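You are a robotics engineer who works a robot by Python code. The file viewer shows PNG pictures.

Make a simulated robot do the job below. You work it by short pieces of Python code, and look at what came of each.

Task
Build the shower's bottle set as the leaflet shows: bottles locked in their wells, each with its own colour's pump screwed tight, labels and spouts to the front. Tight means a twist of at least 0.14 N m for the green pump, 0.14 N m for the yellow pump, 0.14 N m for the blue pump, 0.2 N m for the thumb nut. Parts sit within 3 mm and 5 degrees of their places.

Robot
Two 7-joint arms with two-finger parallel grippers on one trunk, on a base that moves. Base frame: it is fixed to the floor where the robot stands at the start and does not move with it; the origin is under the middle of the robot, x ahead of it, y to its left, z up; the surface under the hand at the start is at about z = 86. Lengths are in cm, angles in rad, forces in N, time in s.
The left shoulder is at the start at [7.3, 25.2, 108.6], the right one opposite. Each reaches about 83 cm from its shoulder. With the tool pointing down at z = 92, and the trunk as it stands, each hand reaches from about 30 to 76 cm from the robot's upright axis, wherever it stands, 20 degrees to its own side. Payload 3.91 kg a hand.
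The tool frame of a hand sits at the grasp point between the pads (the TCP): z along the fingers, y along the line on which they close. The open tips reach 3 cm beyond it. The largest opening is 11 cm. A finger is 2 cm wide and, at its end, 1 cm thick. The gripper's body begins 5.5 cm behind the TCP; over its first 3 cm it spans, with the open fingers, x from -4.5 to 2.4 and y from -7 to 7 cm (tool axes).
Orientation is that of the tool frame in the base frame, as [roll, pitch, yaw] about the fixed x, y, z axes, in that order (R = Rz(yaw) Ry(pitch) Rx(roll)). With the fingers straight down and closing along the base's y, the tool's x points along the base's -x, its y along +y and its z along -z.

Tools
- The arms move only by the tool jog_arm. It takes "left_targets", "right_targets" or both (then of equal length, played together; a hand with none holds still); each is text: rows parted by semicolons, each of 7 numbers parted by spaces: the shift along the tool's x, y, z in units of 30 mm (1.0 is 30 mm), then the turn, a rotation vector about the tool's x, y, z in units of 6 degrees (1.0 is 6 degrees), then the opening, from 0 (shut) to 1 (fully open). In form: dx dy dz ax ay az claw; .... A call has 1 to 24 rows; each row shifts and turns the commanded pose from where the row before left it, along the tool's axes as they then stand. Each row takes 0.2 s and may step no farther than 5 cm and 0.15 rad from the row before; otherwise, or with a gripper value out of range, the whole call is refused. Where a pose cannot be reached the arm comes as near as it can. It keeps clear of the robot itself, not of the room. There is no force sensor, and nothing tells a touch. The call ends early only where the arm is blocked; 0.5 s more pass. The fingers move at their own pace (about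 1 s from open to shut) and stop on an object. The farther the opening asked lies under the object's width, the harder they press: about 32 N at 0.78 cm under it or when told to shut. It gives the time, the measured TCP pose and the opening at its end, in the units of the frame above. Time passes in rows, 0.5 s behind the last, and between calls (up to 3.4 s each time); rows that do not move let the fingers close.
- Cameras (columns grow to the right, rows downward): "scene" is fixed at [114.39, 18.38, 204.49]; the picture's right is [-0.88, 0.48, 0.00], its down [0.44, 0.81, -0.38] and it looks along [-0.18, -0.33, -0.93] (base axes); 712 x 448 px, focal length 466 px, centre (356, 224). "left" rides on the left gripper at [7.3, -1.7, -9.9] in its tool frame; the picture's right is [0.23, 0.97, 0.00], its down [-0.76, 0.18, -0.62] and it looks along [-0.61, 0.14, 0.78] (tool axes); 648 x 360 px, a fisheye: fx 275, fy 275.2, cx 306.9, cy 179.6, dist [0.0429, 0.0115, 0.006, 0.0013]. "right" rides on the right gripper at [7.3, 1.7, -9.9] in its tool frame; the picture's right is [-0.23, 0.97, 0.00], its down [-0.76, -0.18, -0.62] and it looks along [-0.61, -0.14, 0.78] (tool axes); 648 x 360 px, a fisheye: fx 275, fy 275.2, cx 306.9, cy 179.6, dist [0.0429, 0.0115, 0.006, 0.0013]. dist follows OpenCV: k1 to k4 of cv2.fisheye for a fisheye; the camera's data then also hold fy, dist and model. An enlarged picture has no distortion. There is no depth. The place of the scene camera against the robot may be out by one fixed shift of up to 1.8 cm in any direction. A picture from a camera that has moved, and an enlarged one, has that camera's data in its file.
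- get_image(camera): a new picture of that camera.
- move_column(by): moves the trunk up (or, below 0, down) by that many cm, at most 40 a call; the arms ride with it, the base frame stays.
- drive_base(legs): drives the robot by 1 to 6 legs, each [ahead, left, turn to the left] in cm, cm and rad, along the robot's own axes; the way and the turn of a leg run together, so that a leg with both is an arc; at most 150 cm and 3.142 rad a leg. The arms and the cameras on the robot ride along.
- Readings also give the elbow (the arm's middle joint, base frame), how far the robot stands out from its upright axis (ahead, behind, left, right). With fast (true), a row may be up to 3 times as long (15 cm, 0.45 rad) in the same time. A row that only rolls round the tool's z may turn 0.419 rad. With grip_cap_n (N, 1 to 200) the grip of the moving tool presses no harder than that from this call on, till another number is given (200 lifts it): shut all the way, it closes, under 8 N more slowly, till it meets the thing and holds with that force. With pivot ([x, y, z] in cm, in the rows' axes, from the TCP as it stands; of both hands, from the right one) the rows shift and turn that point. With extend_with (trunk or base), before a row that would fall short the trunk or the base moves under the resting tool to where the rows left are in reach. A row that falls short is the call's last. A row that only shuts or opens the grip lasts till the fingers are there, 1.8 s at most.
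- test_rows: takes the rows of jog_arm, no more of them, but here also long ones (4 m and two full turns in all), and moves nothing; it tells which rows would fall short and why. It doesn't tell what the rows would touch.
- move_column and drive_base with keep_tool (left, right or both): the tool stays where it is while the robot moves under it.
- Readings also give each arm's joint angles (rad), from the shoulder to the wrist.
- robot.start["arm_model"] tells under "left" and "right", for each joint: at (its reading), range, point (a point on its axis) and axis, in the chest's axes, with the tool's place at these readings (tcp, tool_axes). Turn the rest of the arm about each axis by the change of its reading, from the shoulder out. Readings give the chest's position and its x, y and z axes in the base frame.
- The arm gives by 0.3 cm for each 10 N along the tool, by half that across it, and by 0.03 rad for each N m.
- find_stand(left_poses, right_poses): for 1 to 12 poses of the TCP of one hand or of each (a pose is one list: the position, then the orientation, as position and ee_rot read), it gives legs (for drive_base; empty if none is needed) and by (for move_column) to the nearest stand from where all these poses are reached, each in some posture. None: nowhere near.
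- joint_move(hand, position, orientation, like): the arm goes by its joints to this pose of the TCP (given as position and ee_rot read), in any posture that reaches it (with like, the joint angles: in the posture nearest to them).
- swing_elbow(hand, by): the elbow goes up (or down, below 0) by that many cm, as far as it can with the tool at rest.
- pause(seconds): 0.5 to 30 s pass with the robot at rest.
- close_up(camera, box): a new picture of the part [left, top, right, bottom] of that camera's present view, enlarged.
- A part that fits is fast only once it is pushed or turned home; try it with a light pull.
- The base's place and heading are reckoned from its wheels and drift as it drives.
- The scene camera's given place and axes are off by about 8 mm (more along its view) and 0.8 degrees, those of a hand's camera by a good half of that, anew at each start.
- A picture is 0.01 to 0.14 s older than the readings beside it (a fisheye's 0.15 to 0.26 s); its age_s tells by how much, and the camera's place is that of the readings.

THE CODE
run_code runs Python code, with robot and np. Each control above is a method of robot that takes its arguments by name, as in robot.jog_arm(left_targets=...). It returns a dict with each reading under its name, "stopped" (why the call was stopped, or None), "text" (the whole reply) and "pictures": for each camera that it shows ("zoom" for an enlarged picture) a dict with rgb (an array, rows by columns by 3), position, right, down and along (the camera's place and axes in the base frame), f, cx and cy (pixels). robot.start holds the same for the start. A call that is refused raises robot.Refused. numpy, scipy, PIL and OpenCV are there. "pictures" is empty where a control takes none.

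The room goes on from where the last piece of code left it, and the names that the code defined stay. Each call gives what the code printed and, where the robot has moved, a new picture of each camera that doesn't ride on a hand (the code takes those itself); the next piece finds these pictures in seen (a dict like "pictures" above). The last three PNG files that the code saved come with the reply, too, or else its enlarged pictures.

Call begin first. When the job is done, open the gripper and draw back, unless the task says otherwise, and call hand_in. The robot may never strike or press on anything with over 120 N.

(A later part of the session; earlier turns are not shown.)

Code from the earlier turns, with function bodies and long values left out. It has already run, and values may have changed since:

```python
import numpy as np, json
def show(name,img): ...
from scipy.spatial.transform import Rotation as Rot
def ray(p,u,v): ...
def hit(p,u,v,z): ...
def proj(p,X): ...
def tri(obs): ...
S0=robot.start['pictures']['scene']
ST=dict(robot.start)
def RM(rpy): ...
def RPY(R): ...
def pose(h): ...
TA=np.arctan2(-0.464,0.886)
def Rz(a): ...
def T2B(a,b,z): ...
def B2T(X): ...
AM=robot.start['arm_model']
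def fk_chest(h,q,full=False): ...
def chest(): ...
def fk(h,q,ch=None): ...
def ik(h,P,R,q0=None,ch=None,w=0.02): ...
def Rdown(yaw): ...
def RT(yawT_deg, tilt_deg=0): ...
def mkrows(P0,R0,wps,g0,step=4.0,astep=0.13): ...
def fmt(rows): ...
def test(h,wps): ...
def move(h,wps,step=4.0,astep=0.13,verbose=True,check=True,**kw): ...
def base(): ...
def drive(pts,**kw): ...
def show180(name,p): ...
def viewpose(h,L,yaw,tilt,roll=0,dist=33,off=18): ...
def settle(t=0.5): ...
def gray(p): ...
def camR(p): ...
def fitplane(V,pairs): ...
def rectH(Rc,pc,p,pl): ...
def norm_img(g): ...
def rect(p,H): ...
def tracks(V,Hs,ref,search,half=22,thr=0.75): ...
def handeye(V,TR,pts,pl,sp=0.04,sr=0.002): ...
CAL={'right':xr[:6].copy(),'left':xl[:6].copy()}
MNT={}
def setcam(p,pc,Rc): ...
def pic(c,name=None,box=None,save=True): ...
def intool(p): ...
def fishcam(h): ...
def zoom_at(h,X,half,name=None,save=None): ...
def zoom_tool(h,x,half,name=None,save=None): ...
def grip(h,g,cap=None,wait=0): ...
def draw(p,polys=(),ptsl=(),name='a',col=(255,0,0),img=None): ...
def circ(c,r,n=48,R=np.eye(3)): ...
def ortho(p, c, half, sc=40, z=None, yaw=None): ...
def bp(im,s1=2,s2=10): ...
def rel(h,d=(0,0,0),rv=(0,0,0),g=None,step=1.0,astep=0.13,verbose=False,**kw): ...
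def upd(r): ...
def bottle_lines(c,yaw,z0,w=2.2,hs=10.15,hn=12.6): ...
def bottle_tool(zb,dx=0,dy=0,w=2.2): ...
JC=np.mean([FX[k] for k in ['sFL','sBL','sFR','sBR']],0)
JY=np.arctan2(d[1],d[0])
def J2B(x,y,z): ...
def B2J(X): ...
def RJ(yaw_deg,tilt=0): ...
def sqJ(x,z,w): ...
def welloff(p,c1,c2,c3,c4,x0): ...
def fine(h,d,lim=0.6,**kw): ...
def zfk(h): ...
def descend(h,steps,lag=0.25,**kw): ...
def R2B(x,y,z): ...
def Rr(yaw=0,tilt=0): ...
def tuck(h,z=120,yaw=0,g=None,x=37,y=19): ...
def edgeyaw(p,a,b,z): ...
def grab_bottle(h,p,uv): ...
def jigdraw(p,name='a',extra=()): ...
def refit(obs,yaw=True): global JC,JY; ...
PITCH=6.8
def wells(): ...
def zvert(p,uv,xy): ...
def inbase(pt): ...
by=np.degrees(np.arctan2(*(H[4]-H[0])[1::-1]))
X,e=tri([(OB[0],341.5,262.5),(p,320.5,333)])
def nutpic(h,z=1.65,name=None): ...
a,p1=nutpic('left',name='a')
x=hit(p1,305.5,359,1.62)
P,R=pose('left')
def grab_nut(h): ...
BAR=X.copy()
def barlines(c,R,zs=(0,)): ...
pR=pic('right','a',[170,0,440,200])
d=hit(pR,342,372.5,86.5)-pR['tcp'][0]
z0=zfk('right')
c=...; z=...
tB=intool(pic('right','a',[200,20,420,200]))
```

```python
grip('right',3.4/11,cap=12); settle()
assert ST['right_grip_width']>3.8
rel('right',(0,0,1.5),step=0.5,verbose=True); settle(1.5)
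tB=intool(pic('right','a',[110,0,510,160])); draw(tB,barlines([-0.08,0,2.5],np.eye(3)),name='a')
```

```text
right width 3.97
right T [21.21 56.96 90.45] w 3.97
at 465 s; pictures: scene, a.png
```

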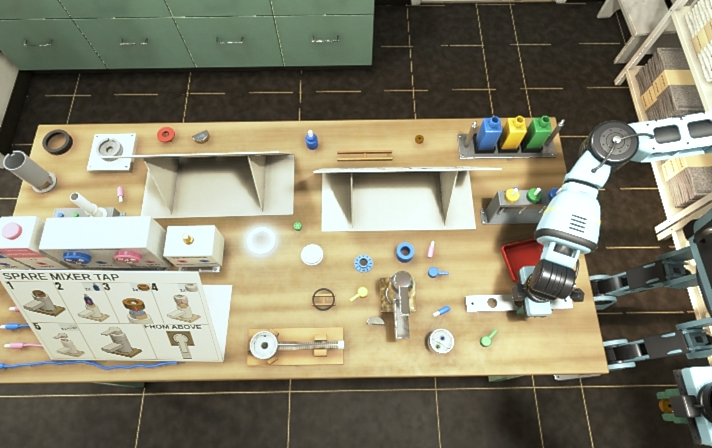

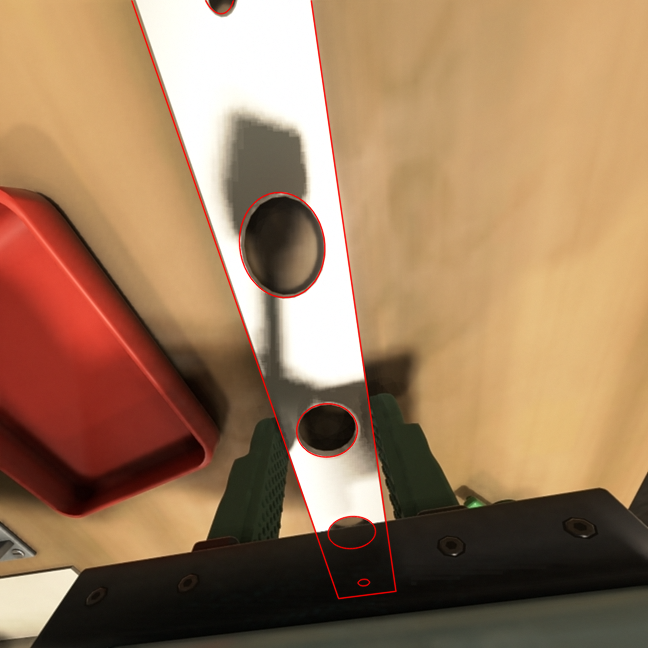

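```python
move('right',[(T2B(17,56,100),RT(0,0)),(T2B(10,52,112),RT(0,0)),(T2B(10,45,118),RT(0,0))],step=2)
r=drive([(-27,22)]); settle()
print(ST['right_grip_width'])
tB=intool(pic('right','a',[90,0,490,120])); draw(tB,barlines([-0.08,0,2.5],np.eye(3)),name='a')
pL=zoom_at('left',J2B(0,0,95),70); jigdraw(pL,'b');
```

```text
right T [  9.69  45.04 118.07] err [-0.26  0.18  0.07] rot [-0.07 -0.09 -0.07] w 3.97 q [2.086, 0.578, -1.471, 1.958, -1.26, 1.709, -1.738]
base [-26.7  21.1  -0.4] stopped None stands out [43.0, 28.0, 58.5, 47.3]
3.97
at 474 s; pictures: scene, a.png, b.png
```

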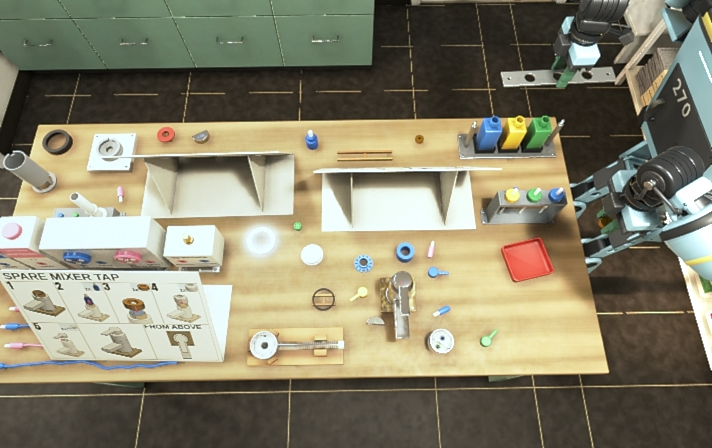

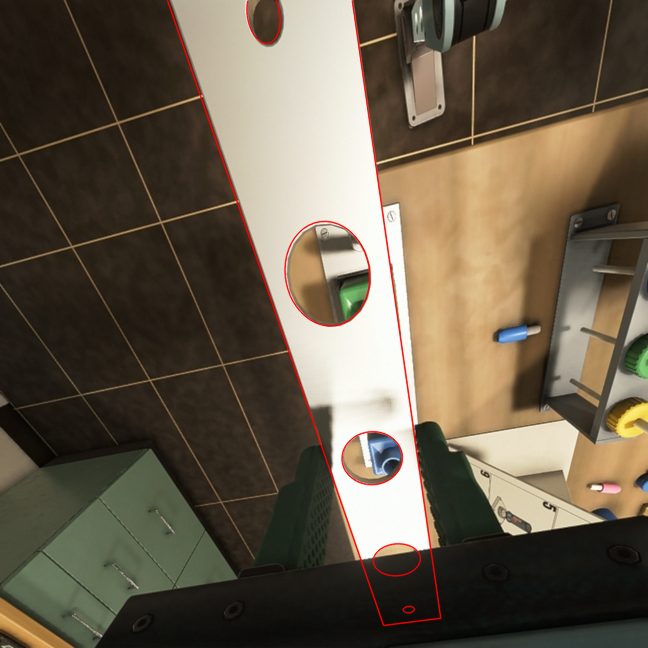

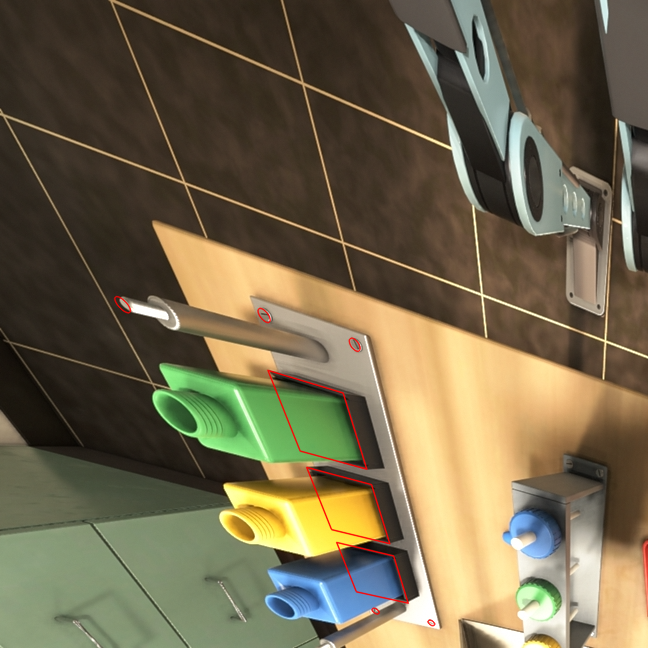

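```python
print('post top',zvert(pL,(172,315),J2B(-11.67,0,0)[:2])[2],'tip',zvert(pL,(123,304),J2B(-11.67,0,0)[:2])[2],'neck',zvert(pL,(176,414),J2B(-PITCH,0,0)[:2])[2])
move('right',[(J2B(0,-8,112),RJ(0))],step=2); settle()
pR=zoom_at('right',J2B(-3,0,99),135); jigdraw(pR,'a',[circ(J2B(x,0,99.25),1.15) for x in(-PITCH,0,PITCH)]);
```

```text
post top 96.6426885293661 tip 98.90229295301614 neck 99.27572173964639
right T [ 15.44   2.49 111.89] err [ 0.04 -0.01 -0.11] rot [-0.2   0.18 -0.04] w 3.97 q [1.962, 0.759, -1.534, 1.946, -1.414, 1.669, -1.922]
at 476 s; pictures: scene, a.png
```

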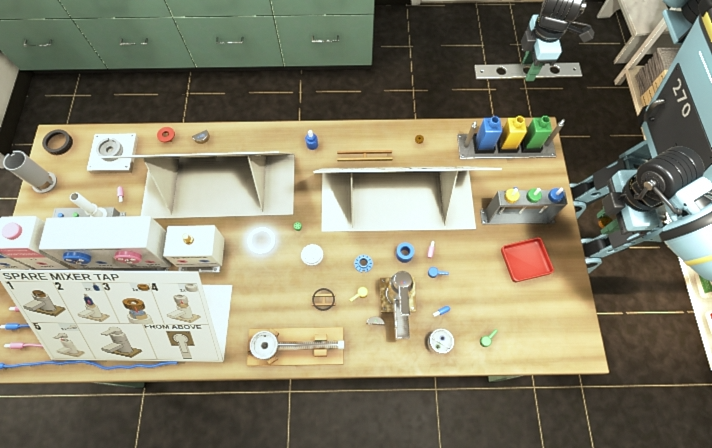

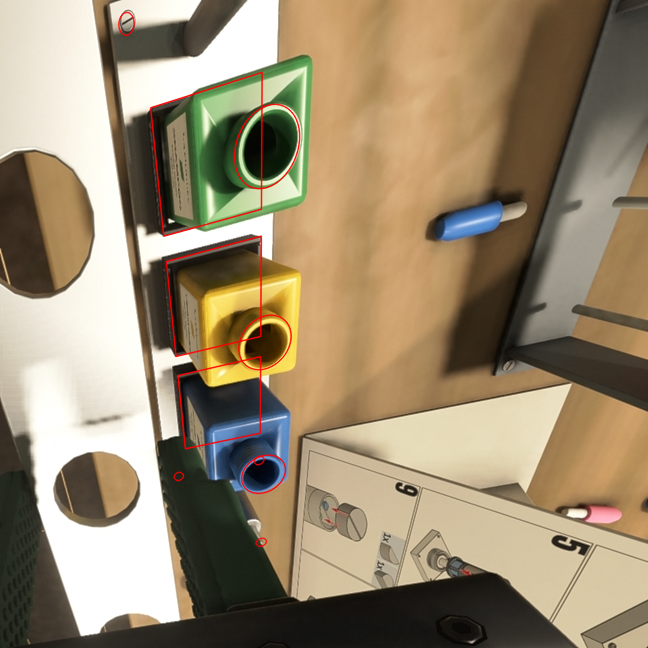

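```python
refit([(pR,(-13,-3.28,86.8),(127,23)),(pR,(-PITCH,0,99.25),(267,146.5)),(pR,(0,0,99.25),(265.5,342)),(pR,(PITCH,0,99.25),(262,472)),(pR,(PITCH-2.76,-2.76,88.9),(177,377))])
move('right',[(J2B(-0.08,0,106),RJ(0)),(J2B(-0.08,0,102.7),RJ(0))],step=2); settle()
move('left',[(T2B(12,34,116),RT(-30,10)),(T2B(15,27,111),RT(-55,30))],step=3); settle()
pR=pic('right','a',[110,0,450,110]); 
pL=zoom_at('left',J2B(10,0,99),28); 
show('a',np.hstack([pR['rgb'],pL['rgb']]))
```

```text
jig [15.65 10.49 86.93] -2.1 shift [-0.01  0.02] res [-0.3 -0.6  0.1  0.3 -0.9  0.3  0.9  2.   0.5 -2.2]
right T [ 15.53  10.59 102.77] err [0.01 0.11 0.07] rot [0.21 0.08 0.2 ] w 3.97 q [1.82, 0.545, -1.635, 1.887, -1.578, 1.51, -1.777]
left T [ 15.01  26.9  111.05] err [-0.03 -0.09  0.05] rot [-0.02 -0.48 -0.2 ] w 2.44 q [1.955, 0.679, -1.604, 2.154, 1.41, -1.11, 0.586]
at 481 s; pictures: scene, a.png
```

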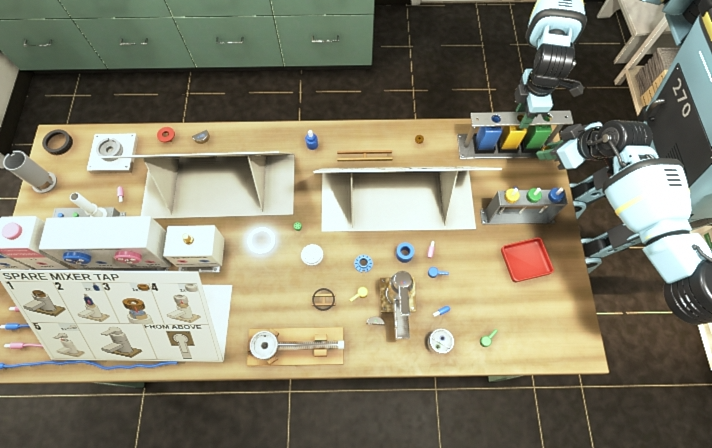

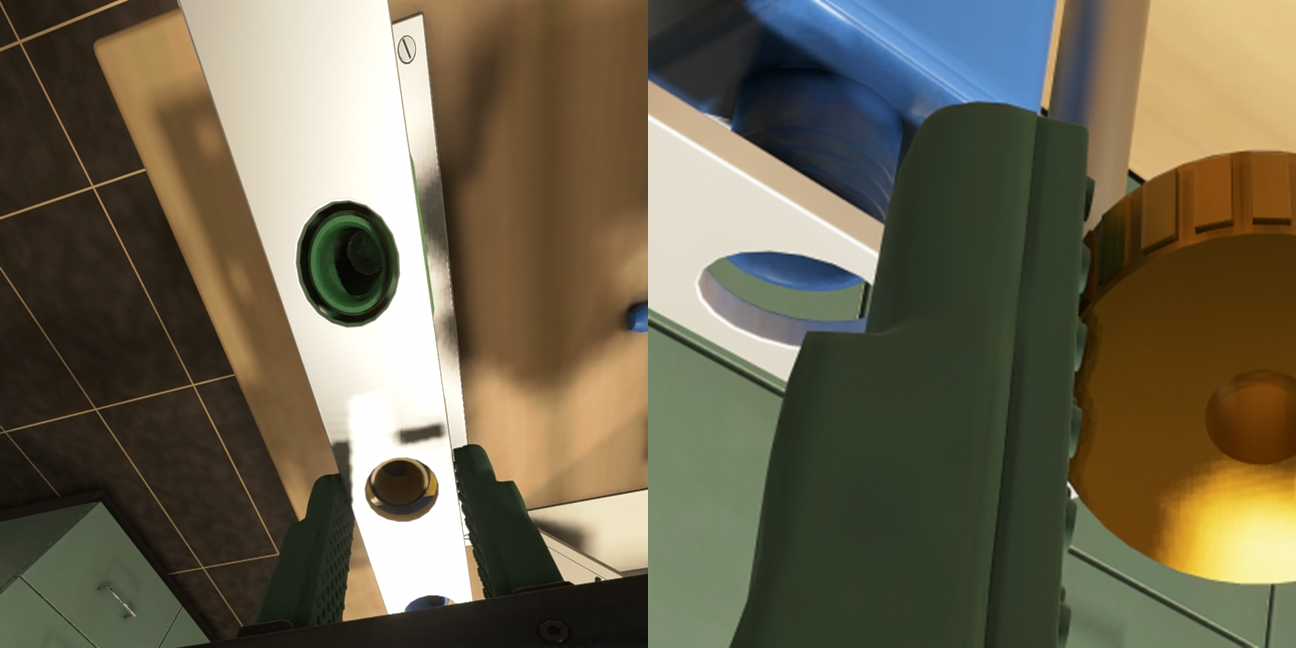

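```python
move('left',[(T2B(15,26,111),RT(-55,46))],step=3); settle()
pR=pic('right','a',[80,0,480,40]); 
pL=zoom_at('left',J2B(9.5,0,99),28); qL=zoom_at('left',J2B(-10.5,0,99),28)
show('a',np.hstack([pR['rgb'],pL['rgb']])); show('b',qL['rgb'])
```

```text
left T [ 14.96  25.99 111.05] err [-0.04  0.01  0.05] rot [-0.07  0.46  0.2 ] w 2.44 q [1.862, 0.782, -1.599, 2.274, 1.11, -0.887, 0.73]
at 483 s; pictures: scene, a.png, b.png
```

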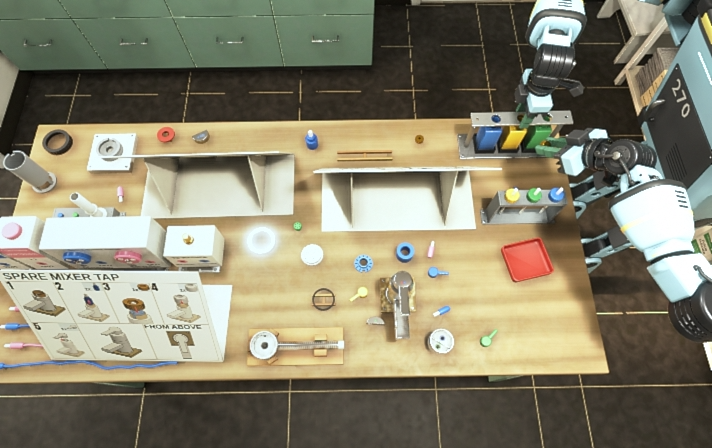

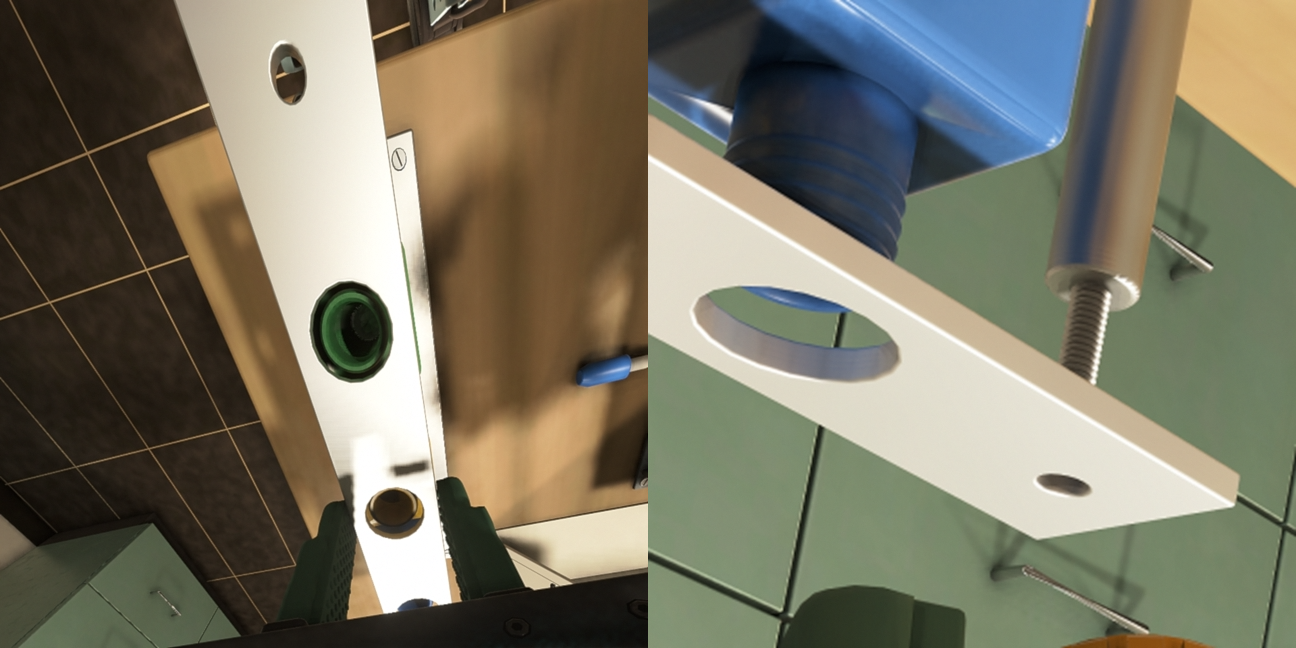

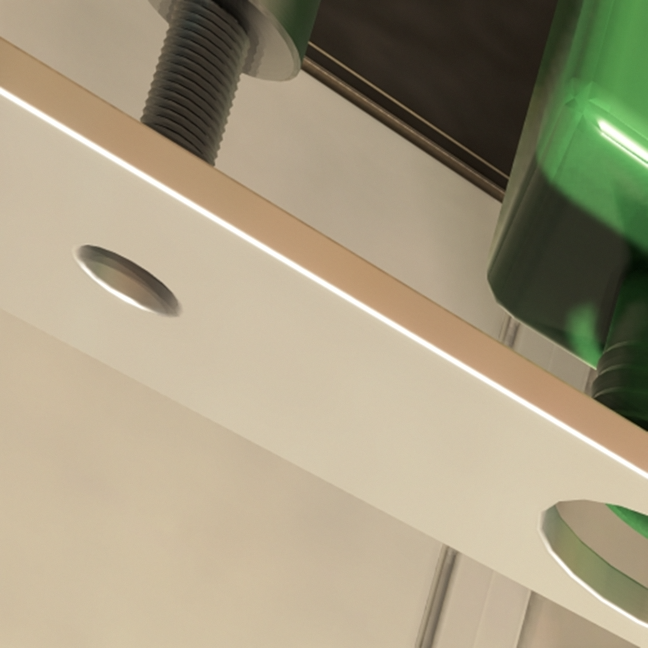

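```python
t1=intool(zoom_tool('right',[6.8,0,2.5],45)); t2=intool(zoom_tool('right',[0,0,2.8],35))
dz=zfk('right')-99.25
a=draw(t1,barlines([-0.08,0,2.5],np.eye(3))+[circ([6.72,0,dz],0.95)],name=None); b=draw(t2,barlines([-0.08,0,2.5],np.eye(3))+[circ([-0.08,0,dz],0.95)],name=None)
show('a',np.hstack([a,b])); print(dz)
```

```text
3.5518481907213015
at 483 s; pictures: a.png
```

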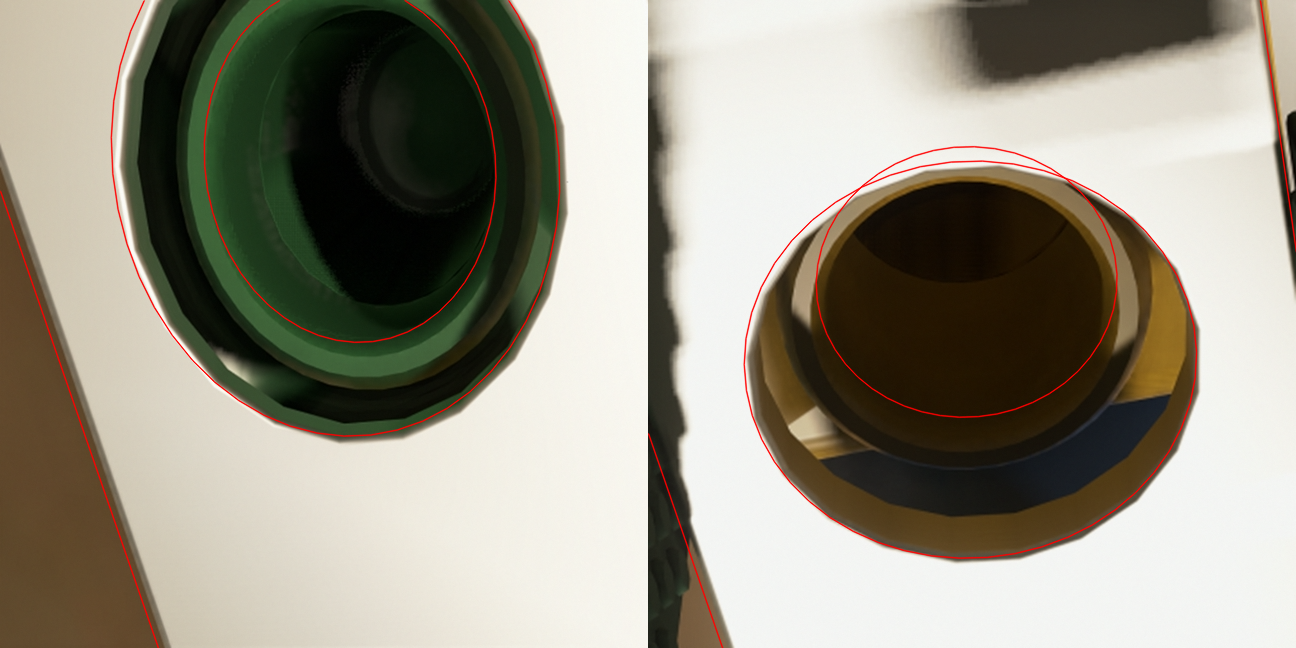

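```python
fine('right',Rz(JY)@[0.07,-0.06,0])
ok=descend('right',[0.4,0.3,0.25,0.25,0.25],lag=0.15); settle()
pR=intool(pic('right','a',[80,0,480,40])); a=draw(pR,barlines([-0.1,0.03,2.5],np.eye(3)),name=None)
pL=zoom_at('left',J2B(9.5,0,98.5),28)
show('a',np.hstack([a,pL['rgb']]))
```

```text
cmd 102.30 z 102.40 lag 0.11
cmd 102.00 z 102.23 lag 0.23
at 485 s; pictures: scene, a.png
```

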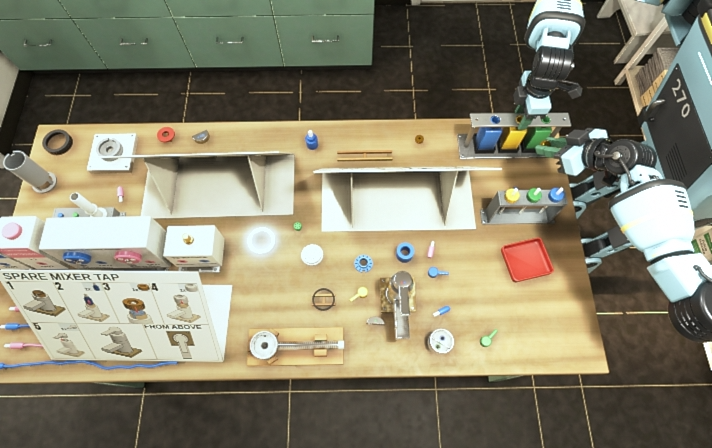

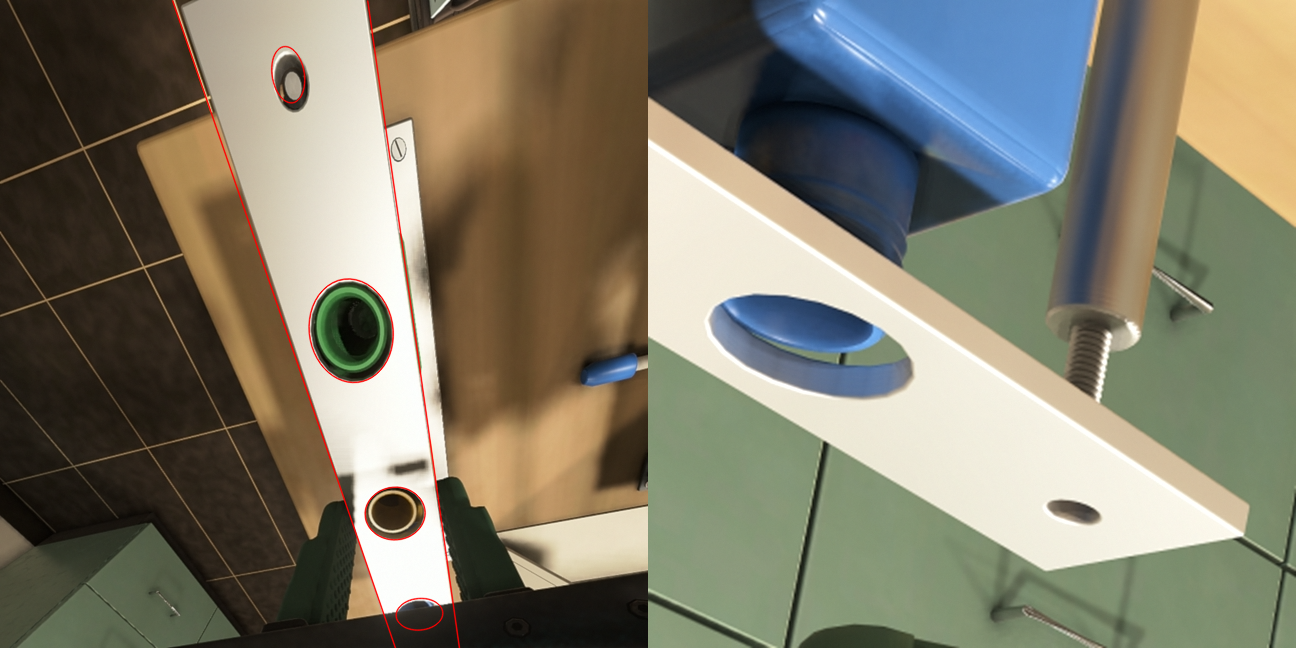

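```python
rel('right',(0,0,0.25)); settle(); print(zfk('right'))
t1=intool(pic('right','_',[205,0,345,50],save=False)); t2=intool(zoom_tool('right',[0,0,2.8],35))
dz=zfk('right')-99.3
a=draw(t1,barlines([-0.1,0.03,2.5],np.eye(3)),name=None); b=draw(t2,barlines([-0.1,0.03,2.5],np.eye(3)),name=None)
show('a',np.hstack([a,b]))
pL=zoom_at('left',J2B(PITCH,0,99),20); c=proj(S0,J2B(3,0,99)); pS=pic('scene','_',[c[0]-45,c[1]-28,c[0]+45,c[1]+28],save=False)
show('b',np.hstack([pL['rgb'][100:548],pS['rgb']]))
```

```text
102.3272727815497
at 486 s; pictures: scene, a.png, b.png
```

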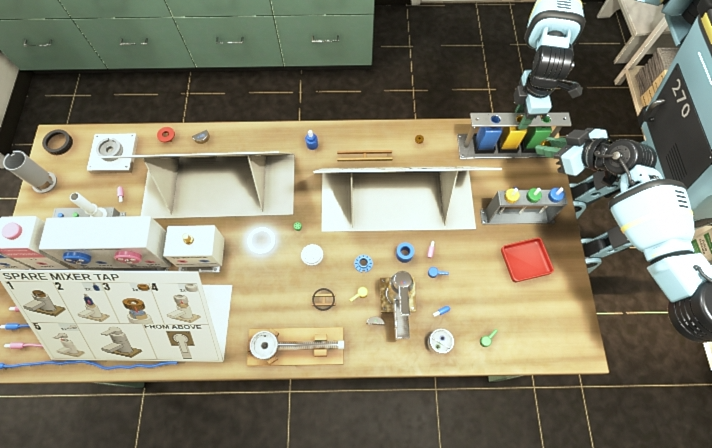

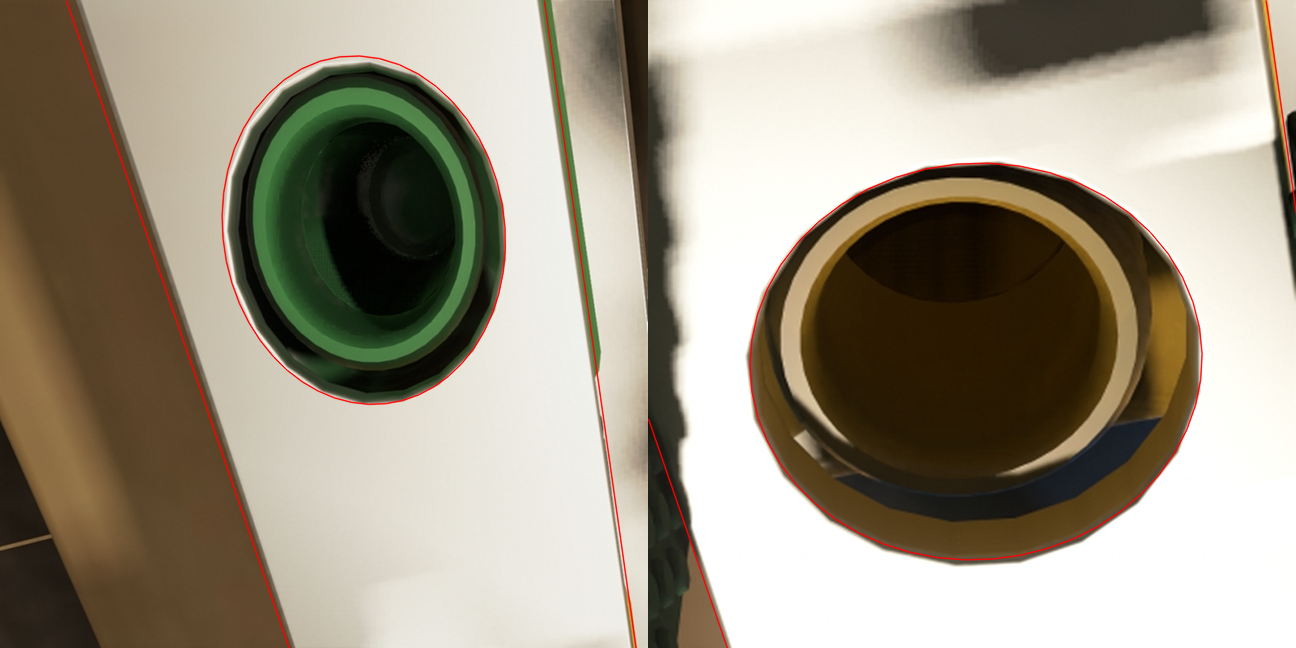

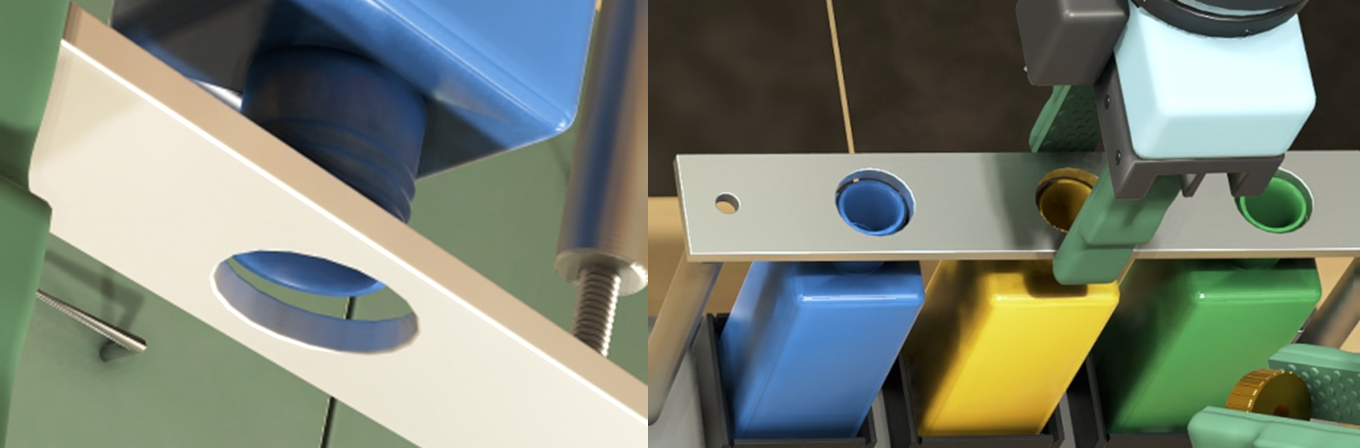

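```python
def fitcirc(p,uvs,z):
    P=np.array([hit(p,u,v,z) for u,v in uvs])[:,:2]
    s=np.linalg.lstsq(np.c_[2*P,np.ones(len(P))],(P**2).sum(1),rcond=None)[0]; return np.r_[s[:2],np.sqrt(s[2]+s[:2]@s[:2])]
print('green hole',fitcirc(t1,[(229,215),(352,62),(504,245),(373,403)],2.5))
for z in (3.0,3.15):
    print(z,'green neck',fitcirc(t1,[(253,215),(355,87),(476,235),(368,362)],z),'yellow neck',fitcirc(t2,[(133,335),(315,177),(489,325),(310,481)],z))
print('yellow hole',fitcirc(t2,[(103,365),(330,164),(552,355),(325,563)],2.5))
zb=zfk('right')-2.5
print('blue hole',B2J(hit(pS,875-648,202,zb)),'neck',B2J(hit(pS,872-648,206.5,zb-0.55)),'stud hole',B2J(hit(pS,727-648,203,zb)))
```

```text
green hole [6.68 0.05 1.32]
3.0 green neck [6.76 0.02 1.1 ] yellow neck [-0.11 -0.06  1.07]
3.15 green neck [6.76 0.   1.11] yellow neck [-0.19 -0.08  1.09]
yellow hole [-0.12  0.03  1.35]
blue hole [ 7.52 -0.19 99.83] neck [ 7.45 -0.39 99.28] stud hole [12.52 -0.05 99.83]
at 486 s; pictures: none, as the robot has not moved
```

```python
fine('right',Rz(JY)@[-0.04,-0.11,0]); settle()
pL=zoom_at('left',J2B(11.67,0,98.5),16); qL=zoom_at('left',J2B(-11.67,0,98.5),22)
def vline(p,uv,z,n=None):
    X=hit(p,*uv,z); return [X+[0,0,1],X-[0,0,5]]
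zb=zfk('right')-2.5
show('a',np.hstack([pL['rgb'],qL['rgb']]))
```

```text
at 487 s; pictures: scene, a.png
```

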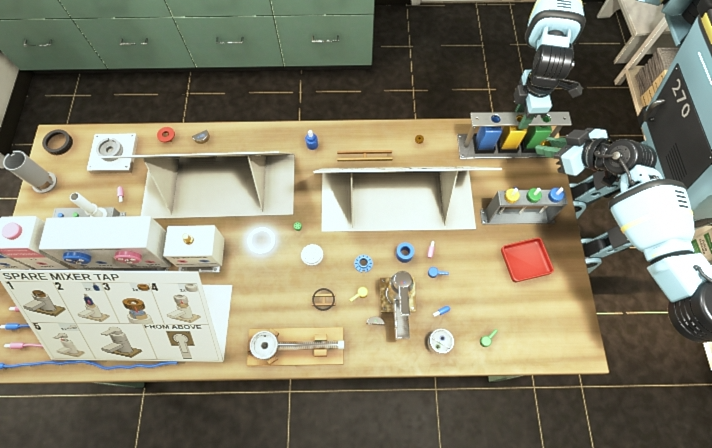

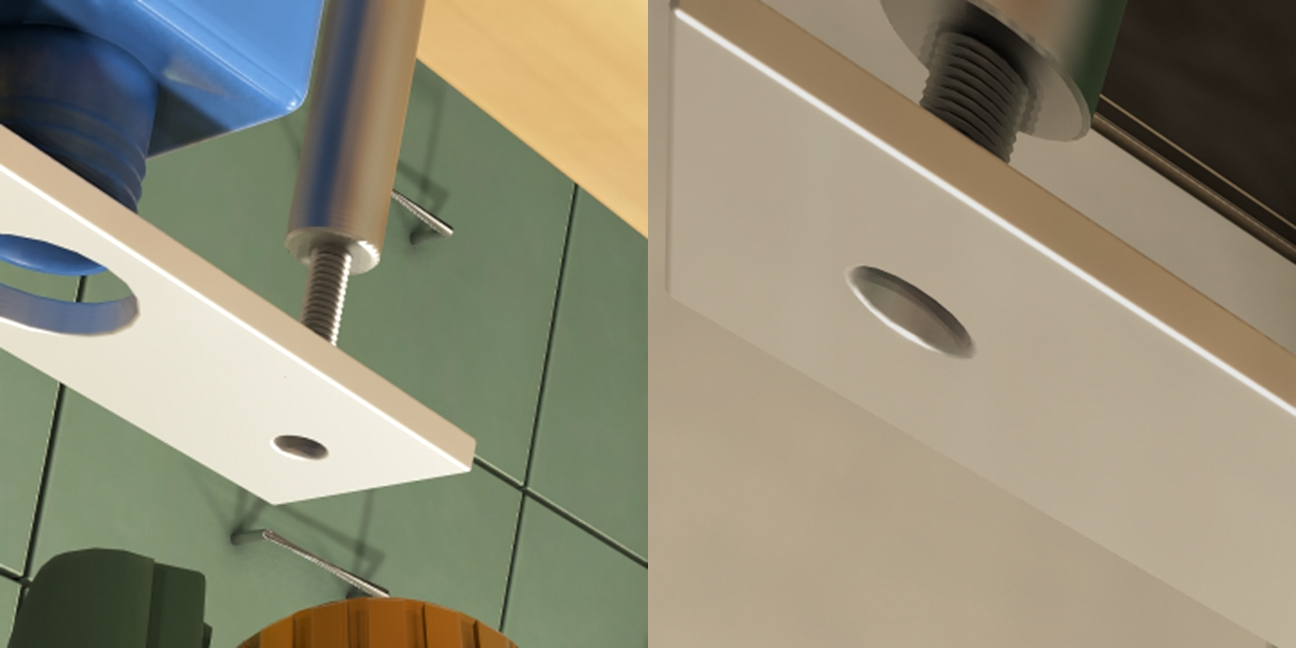

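```python
def bearing_off(p,stud_uvs,hole_uv,X):
    az=lambda uv:np.arctan2(*(Rz(-JY)@ray(p,*uv)[1])[1::-1])
    a=[az(uv) for uv in stud_uvs]; h=az(hole_uv); D=np.linalg.norm((X-p['position'])[:2])
    print('stud spread',(np.array(a)-np.mean(a))*D,'hole-stud %.3f along'%((h-np.mean(a))*D),np.array([-np.sin(h),np.cos(h)]))
bearing_off(pL,[(333,252),(321,325),(348,150)],(300,447.5),J2B(11.67,0,99))
bearing_off(qL,[(984-648,60),(967-648,125)],(910-648,311),J2B(-11.67,0,99))
ok=descend('right',[0.15,0.15,0.15,0.15,0.15],lag=0.15); settle()
pR=intool(pic('right','a',[80,0,480,40])); a=draw(pR,barlines([-0.1,0.03,2.5],np.eye(3)),name=None)
pL=zoom_at('left',J2B(9.5,0,98.5),28)
show('a',np.hstack([a,pL['rgb']]))
```

```text
stud spread [ 0.01  0.03 -0.04] hole-stud 0.046 along [0.73 0.68]
stud spread [-0.01  0.01] hole-stud 0.000 along [ 1.   -0.04]
cmd 102.17 z 102.13 lag -0.04
cmd 102.02 z 101.99 lag -0.02
cmd 101.87 z 101.97 lag 0.10
cmd 101.72 z 101.73 lag 0.01
cmd 101.57 z 101.58 lag 0.02
at 490 s; pictures: scene, a.png
```

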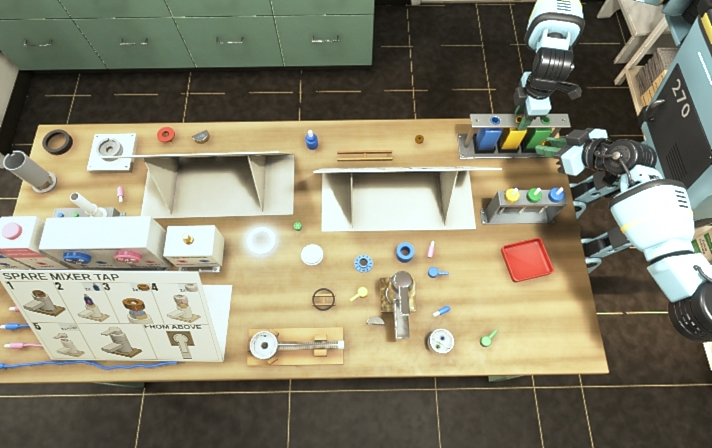

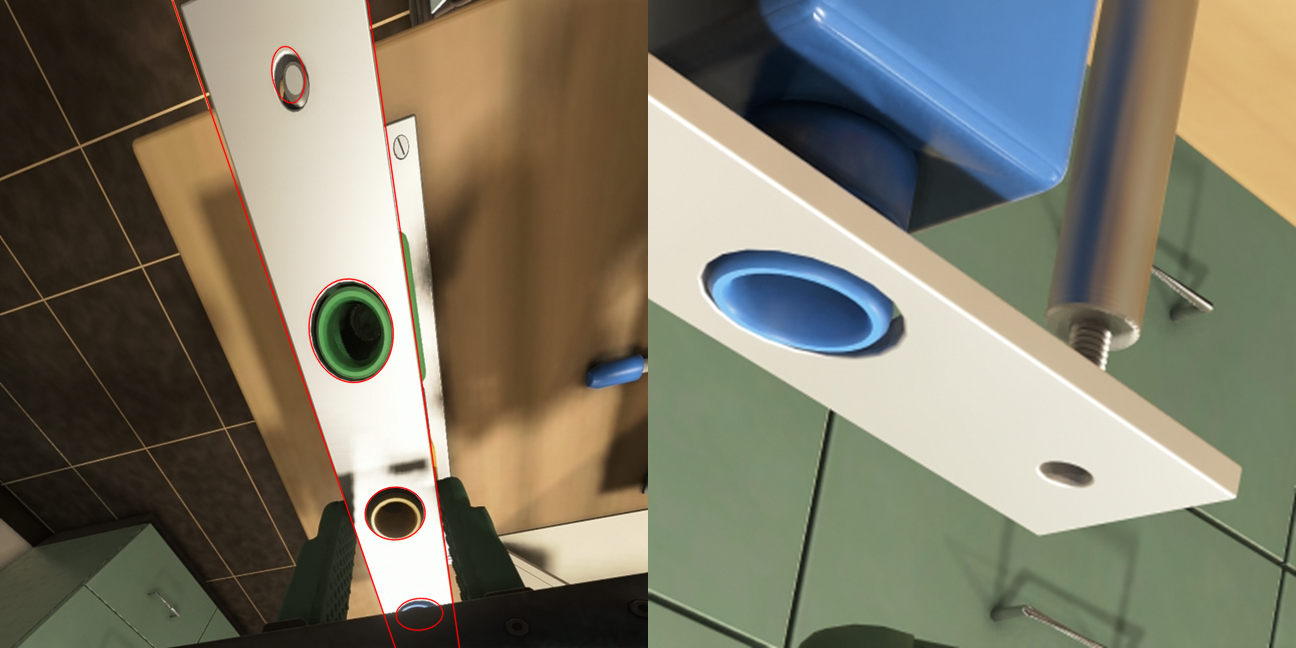

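```python
ok=descend('right',[0.2,0.2,0.3,0.3,0.3,0.2,0.15,0.1,0.1,0.1,0.1],lag=0.17); settle()
pR=intool(pic('right','a',[80,0,480,40])); a=draw(pR,barlines([-0.1,0.03,2.5],np.eye(3)),name=None)
pL=zoom_at('left',J2B(7,0,97.5),38)
show('a',np.hstack([a,pL['rgb']]))
```

```text
cmd 101.39 z 101.33 lag -0.05
cmd 101.19 z 101.30 lag 0.11
cmd 100.89 z 100.89 lag -0.00
cmd 100.59 z 100.56 lag -0.03
cmd 100.29 z 100.25 lag -0.04
cmd 100.09 z 100.24 lag 0.15
cmd 99.94 z 100.17 lag 0.23
at 494 s; pictures: scene, a.png
```

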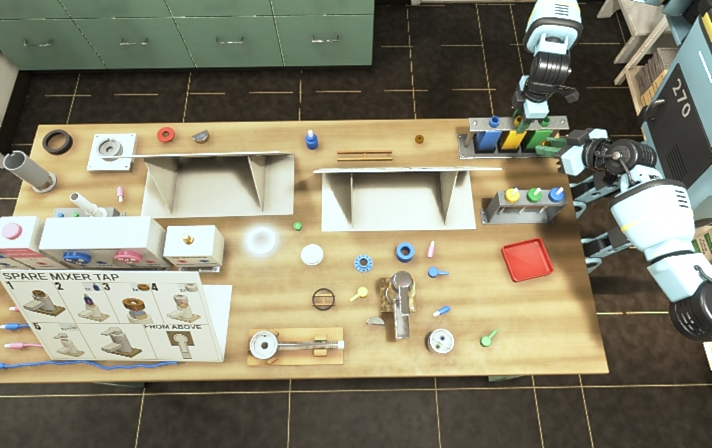

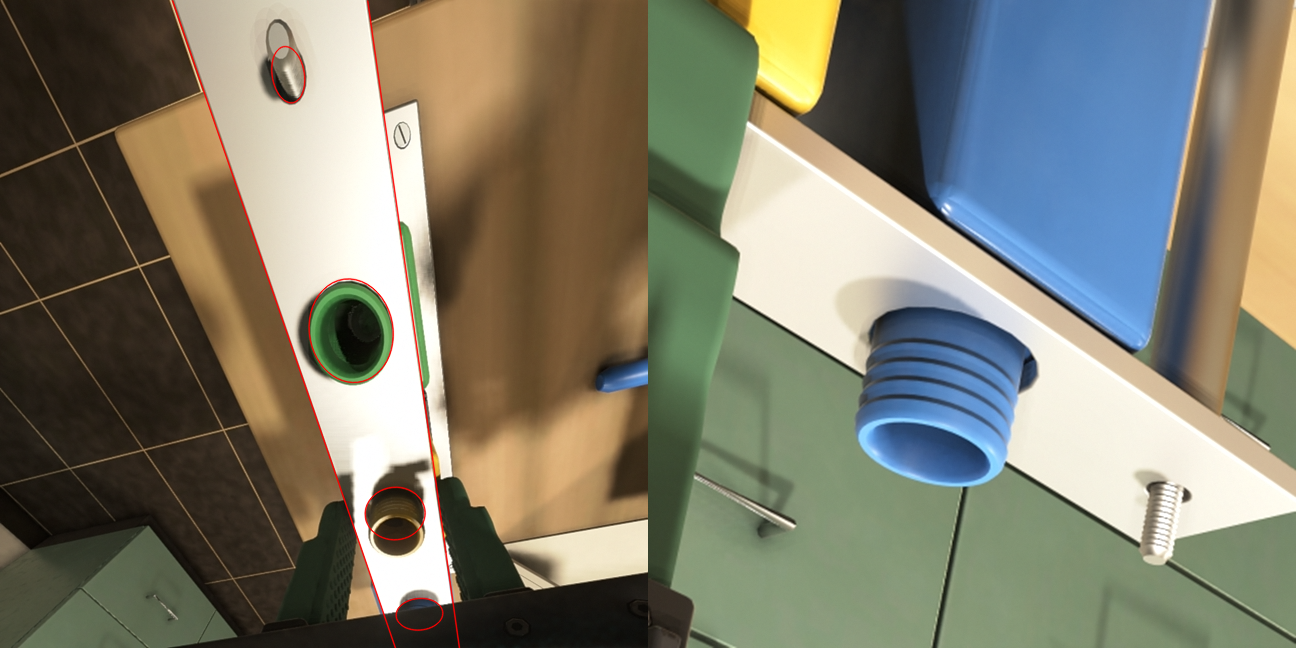

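```python
rel('right',(0,0,0.22)); grip('right',4.6/11); grip('right',6/11); rel('right',(0,0,8),step=2,verbose=True)
move('right',[(T2B(10,-6,110),RT(20,0),0.6)])
move('right',[(T2B(10,-3,103),RT(55,45),0.6)]); settle()
pR=zoom_at('right',J2B(-9,0,97),45); qR=zoom_at('right',J2B(9,0,97),36)
show('a',np.hstack([pR['rgb'],qR['rgb']])[::-1,::-1])
```

```text
right width 4.59
right width 5.98
right T [ 15.51  10.5  108.19] w 5.98
right T [ 10.1   -6.03 109.88] err [ 0.07 -0.08 -0.12] rot [-0.07  0.13 -0.24] w 6.58 q [1.909, 1.082, -1.511, 2.18, -1.443, 1.669, -2.391]
NOT MOVED: right hand would fall short: row 8 (row 8: joint 7 at its end (1 is at the shoulder); short by 0.9 cm and 0.122 rad; another posture of the arm reaches the last pose; with extend_with the robot looks for a place from which the rows are in reach)
Traceback (most recent call last):
  File "code97", line 4, in <module>
    move('right',[(T2B(10,-3,103),RT(55,45),0.6)]); settle()
    ~~~~^^^^^^^^^^^^^^^^^^^^^^^^^^^^^^^^^^^^^^^^^^
  File "code10", line 8, in move
    print('NOT MOVED:',t); raise RuntimeError('unreachable')
                           ^^^^^^^^^^^^^^^^^^^^^^^^^^^^^^^^^
RuntimeError: unreachable
at 499 s; pictures: scene
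```

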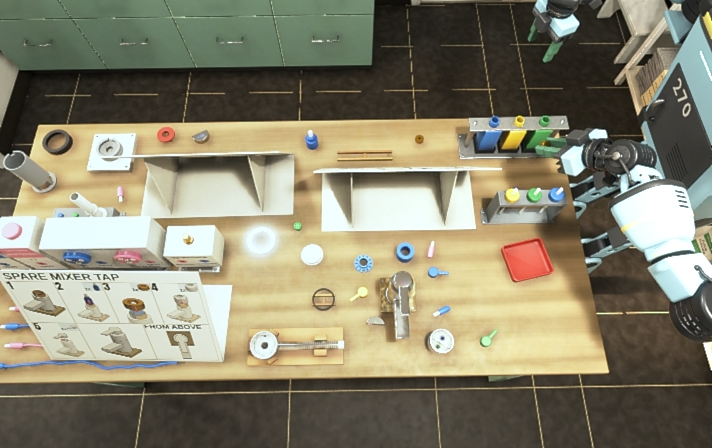

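```python
move('left',[(T2B(12,34,118),RT(-30,10))],step=3); tuck('left'); tuck('right',g=0.6)
r=drive([(-30,-42),(8,-42),(90,)])
r=drive([(90,),(14,-30)])
move('right',[(T2B(22,8,113),RT(90,0),1.0)]); settle()
pR=zoom_at('right',J2B(0,0,97),150); jigdraw(pR,'a');
```

```text
left T [ 12.1   34.17 117.92] err [ 0.17  0.11 -0.08] rot [ 0.27 -0.27  0.32] w 2.44 q [2.164, 0.695, -1.553, 2.093, 1.796, -1.543, 0.899]
left T [ 10.35  39.83 120.06] err [-0.04  0.02  0.06] rot [-0.05  0.35 -0.15] w 2.44 q [2.243, 0.798, -1.593, 2.053, 1.984, -1.681, 1.278]
right T [ 10.28   1.82 120.01] err [ 0.11 -0.08  0.01] rot [-0.02  0.27 -0.26] w 6.58 q [2.135, 0.81, -1.466, 2.047, -1.199, 1.77, -1.857]
base [  8.1 -42.7  91. ] stopped None stands out [41.7, 28.0, 53.4, 53.9]
base [ 13.8 -30.3  89.9] stopped None stands out [41.7, 28.0, 53.4, 53.9]
right T [ 21.94   8.25 112.97] err [ 0.06  0.25 -0.03] rot [-0.3   0.05 -0.1 ] w 10.96 q [2.018, 0.489, -1.555, 1.96, -1.347, 1.607, -1.667]
at 519 s; pictures: scene, a.png
```

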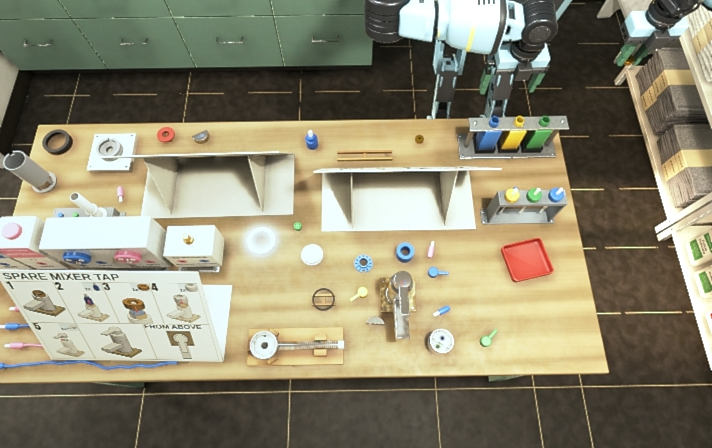

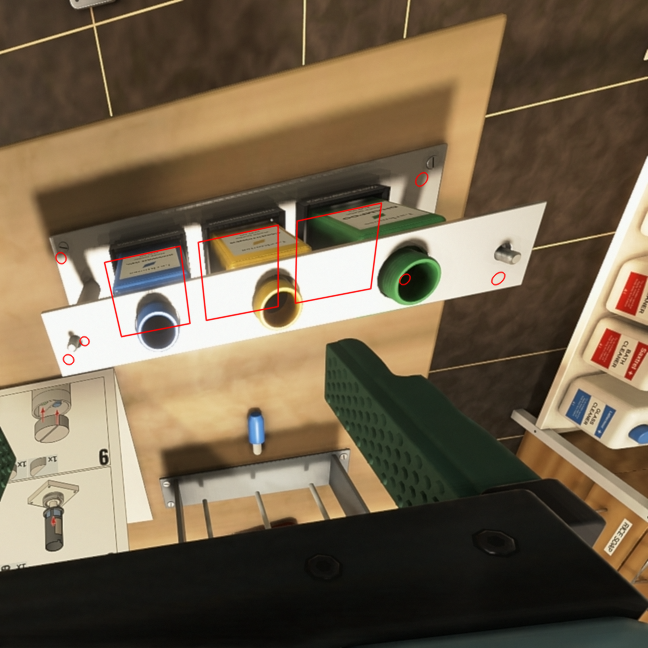

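```python
refit([(pR,(-13,-3.28,86.8),(430,162)),(pR,(13,-3.28,86.8),(64,247)),(pR,(-11.67,0,98.95),(514,256)),(pR,(11.67,0,98.95),(72,346))])
move('right',[(J2B(22,-3,110),RJ(140,10),1.0),(J2B(22,-2,101),RJ(160,55),1.0)],step=3); settle()
pR=zoom_at('right',J2B(11.67,0,97.5),40); show180('a',pR)
```

```text
jig [15.15  9.7  86.93] -1.52 shift [-0.81 -0.47] res [ 0.9 -1.1 -0.7 -0.3 -0.6  0.9  0.4  0.3]
NOT MOVED: right hand would fall short: row 10, 11, 12, 13, 14 (row 10: joint 7 at its end (1 is at the shoulder); short by 0.6 cm and 0.07 rad; another posture of the arm reaches the last pose; with extend_with the robot looks for a place from which the rows are in reach)
Traceback (most recent call last):
  File "code99", line 3, in <module>
    move('right',[(J2B(22,-3,110),RJ(140,10),1.0),(J2B(22,-2,101),RJ(160,55),1.0)],step=3); settle()
    ~~~~^^^^^^^^^^^^^^^^^^^^^^^^^^^^^^^^^^^^^^^^^^^^^^^^^^^^^^^^^^^^^^^^^^^^^^^^^^^^^^^^^^
  File "code10", line 8, in move
    print('NOT MOVED:',t); raise RuntimeError('unreachable')
                           ^^^^^^^^^^^^^^^^^^^^^^^^^^^^^^^^^
RuntimeError: unreachable
at 519 s; pictures: scene
```

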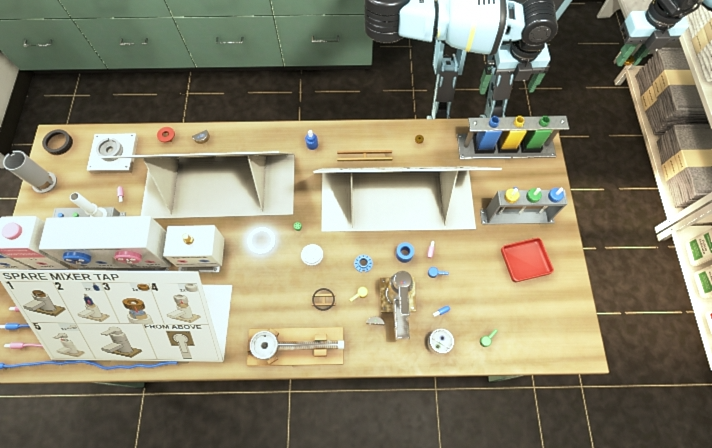

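```python
def hand_pts(h):
    s=1 if h=='right' else -1
    p=[(x,y,z) for x in(-1,1) for y in(-7,-5.5,5.5,7) for z in(3,0,-3)]+[(x,y,z) for x in(-4.5,2.4) for y in(-7.5,-3.5,0,3.5,7.5) for z in(-5.5,-9,-13)]
    p+=[(x,s*1.7+y,z) for x in(5,10.5) for y in(-2.5,2.5) for z in(-7.5,-14)]+[(6*np.cos(t),6*np.sin(t),z) for t in np.arange(0,6.28,1.05) for z in(-17,-23)]
    return np.array(p,float)
def clear(h,P,R,keep=()):
    X=P+hand_pts(h)@R.T; J=(X-JC)@Rz(JY); J[:,2]=X[:,2]
    def box(lo,hi): return np.linalg.norm(np.maximum(0,np.maximum(np.array(lo)-J,J-np.array(hi))),axis=1).min()
    d=[box((-16,-10,0),(140,66,88.5)),box((-14,-4.2,80),(14,4.2,105)),box((-11,18,80),(12,28,103.5))]
    lf=J[(J[:,0]>9)]
    if len(lf): d.append(np.min(np.where(lf[:,2]<114,(7.5+(lf[:,2]-86)*0.575-lf[:,1])*0.87,99)))
    for c,r,z0 in keep:
        d.append(np.min(np.hypot(np.maximum(0,np.linalg.norm(X[:,:2]-c[:2],axis=1)-r),np.maximum(0,z0-X[:,2]))))
    return min(d)
def find_view(h,T,azs,els,dists,keep=(),n=4000,seed=0,margin=2.5,top=25):
    rng=np.random.default_rng(seed); P0,R0=pose(h); t0,Rm=MNT[h]; out=[]
    for i in range(n):
        az=np.radians(rng.uniform(*azs))+JY; el=np.radians(rng.uniform(*els)); D=rng.uniform(*dists)
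        v=np.array([np.cos(az)*np.cos(el),np.sin(az)*np.cos(el),-np.sin(el)])
        a=np.radians(rng.uniform(8,32)); dt=np.array([-np.sin(a),rng.uniform(-0.12,0.12)-t0[1]/20,np.cos(a)]); dt/=np.linalg.norm(dt)
        R=Rot.from_rotvec(v*rng.uniform(-np.pi,np.pi)).as_matrix()@Rot.align_vectors([v],[dt])[0].as_matrix()
        P=T-v*D-R@t0; ang=Rot.from_matrix(R@Rr(0).T).magnitude()
        if ang<2.2 and clear(h,P,R,keep)>margin: out.append((ang,P,R))
    out.sort(key=lambda x:x[0]); res=[]
    rg=np.array(AM[h]['range'])
    for ang,P,R in out[:top]:
        q,e=ik(h,P,R); m=np.min(np.minimum(q-rg[:,0],rg[:,1]-q))
        if e<0.1 and m>0.08: res.append((P,R))
    for P,R in res:
        if 'would fall short' not in test(h,[(P,R)]):
            cl=min(clear(h,P0+(P-P0)*s,R0@Rot.from_rotvec(Rot.from_matrix(R0.T@R).as_rotvec()*s).as_matrix(),keep) for s in np.linspace(0.1,1,10))
            print('view',B2T(P),'z axis',Rz(-TA)@R[:,2],'path clearance',round(cl,1))
            if cl>1.5: return P,R
    print('none',len(out),len(res))
move('right',[(J2B(18,-6,113),RJ(100,0),1.0)])
SL=J2B(-11.67,0,98.95); SR=J2B(11.67,0,98.95)
VR=find_view('right',J2B(-11.67,0,98),(135,165),(8,20),(26,36),keep=[(SL,11,100)])
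```

```text
right T [ 33.01   3.01 113.05] err [-0.08 -0.2   0.05] rot [ 0.33 -0.27 -0.05] w 10.96 q [2.032, 0.873, -1.518, 2.279, -1.321, 1.646, -1.871]
none 329 0
at 520 s; pictures: scene
```

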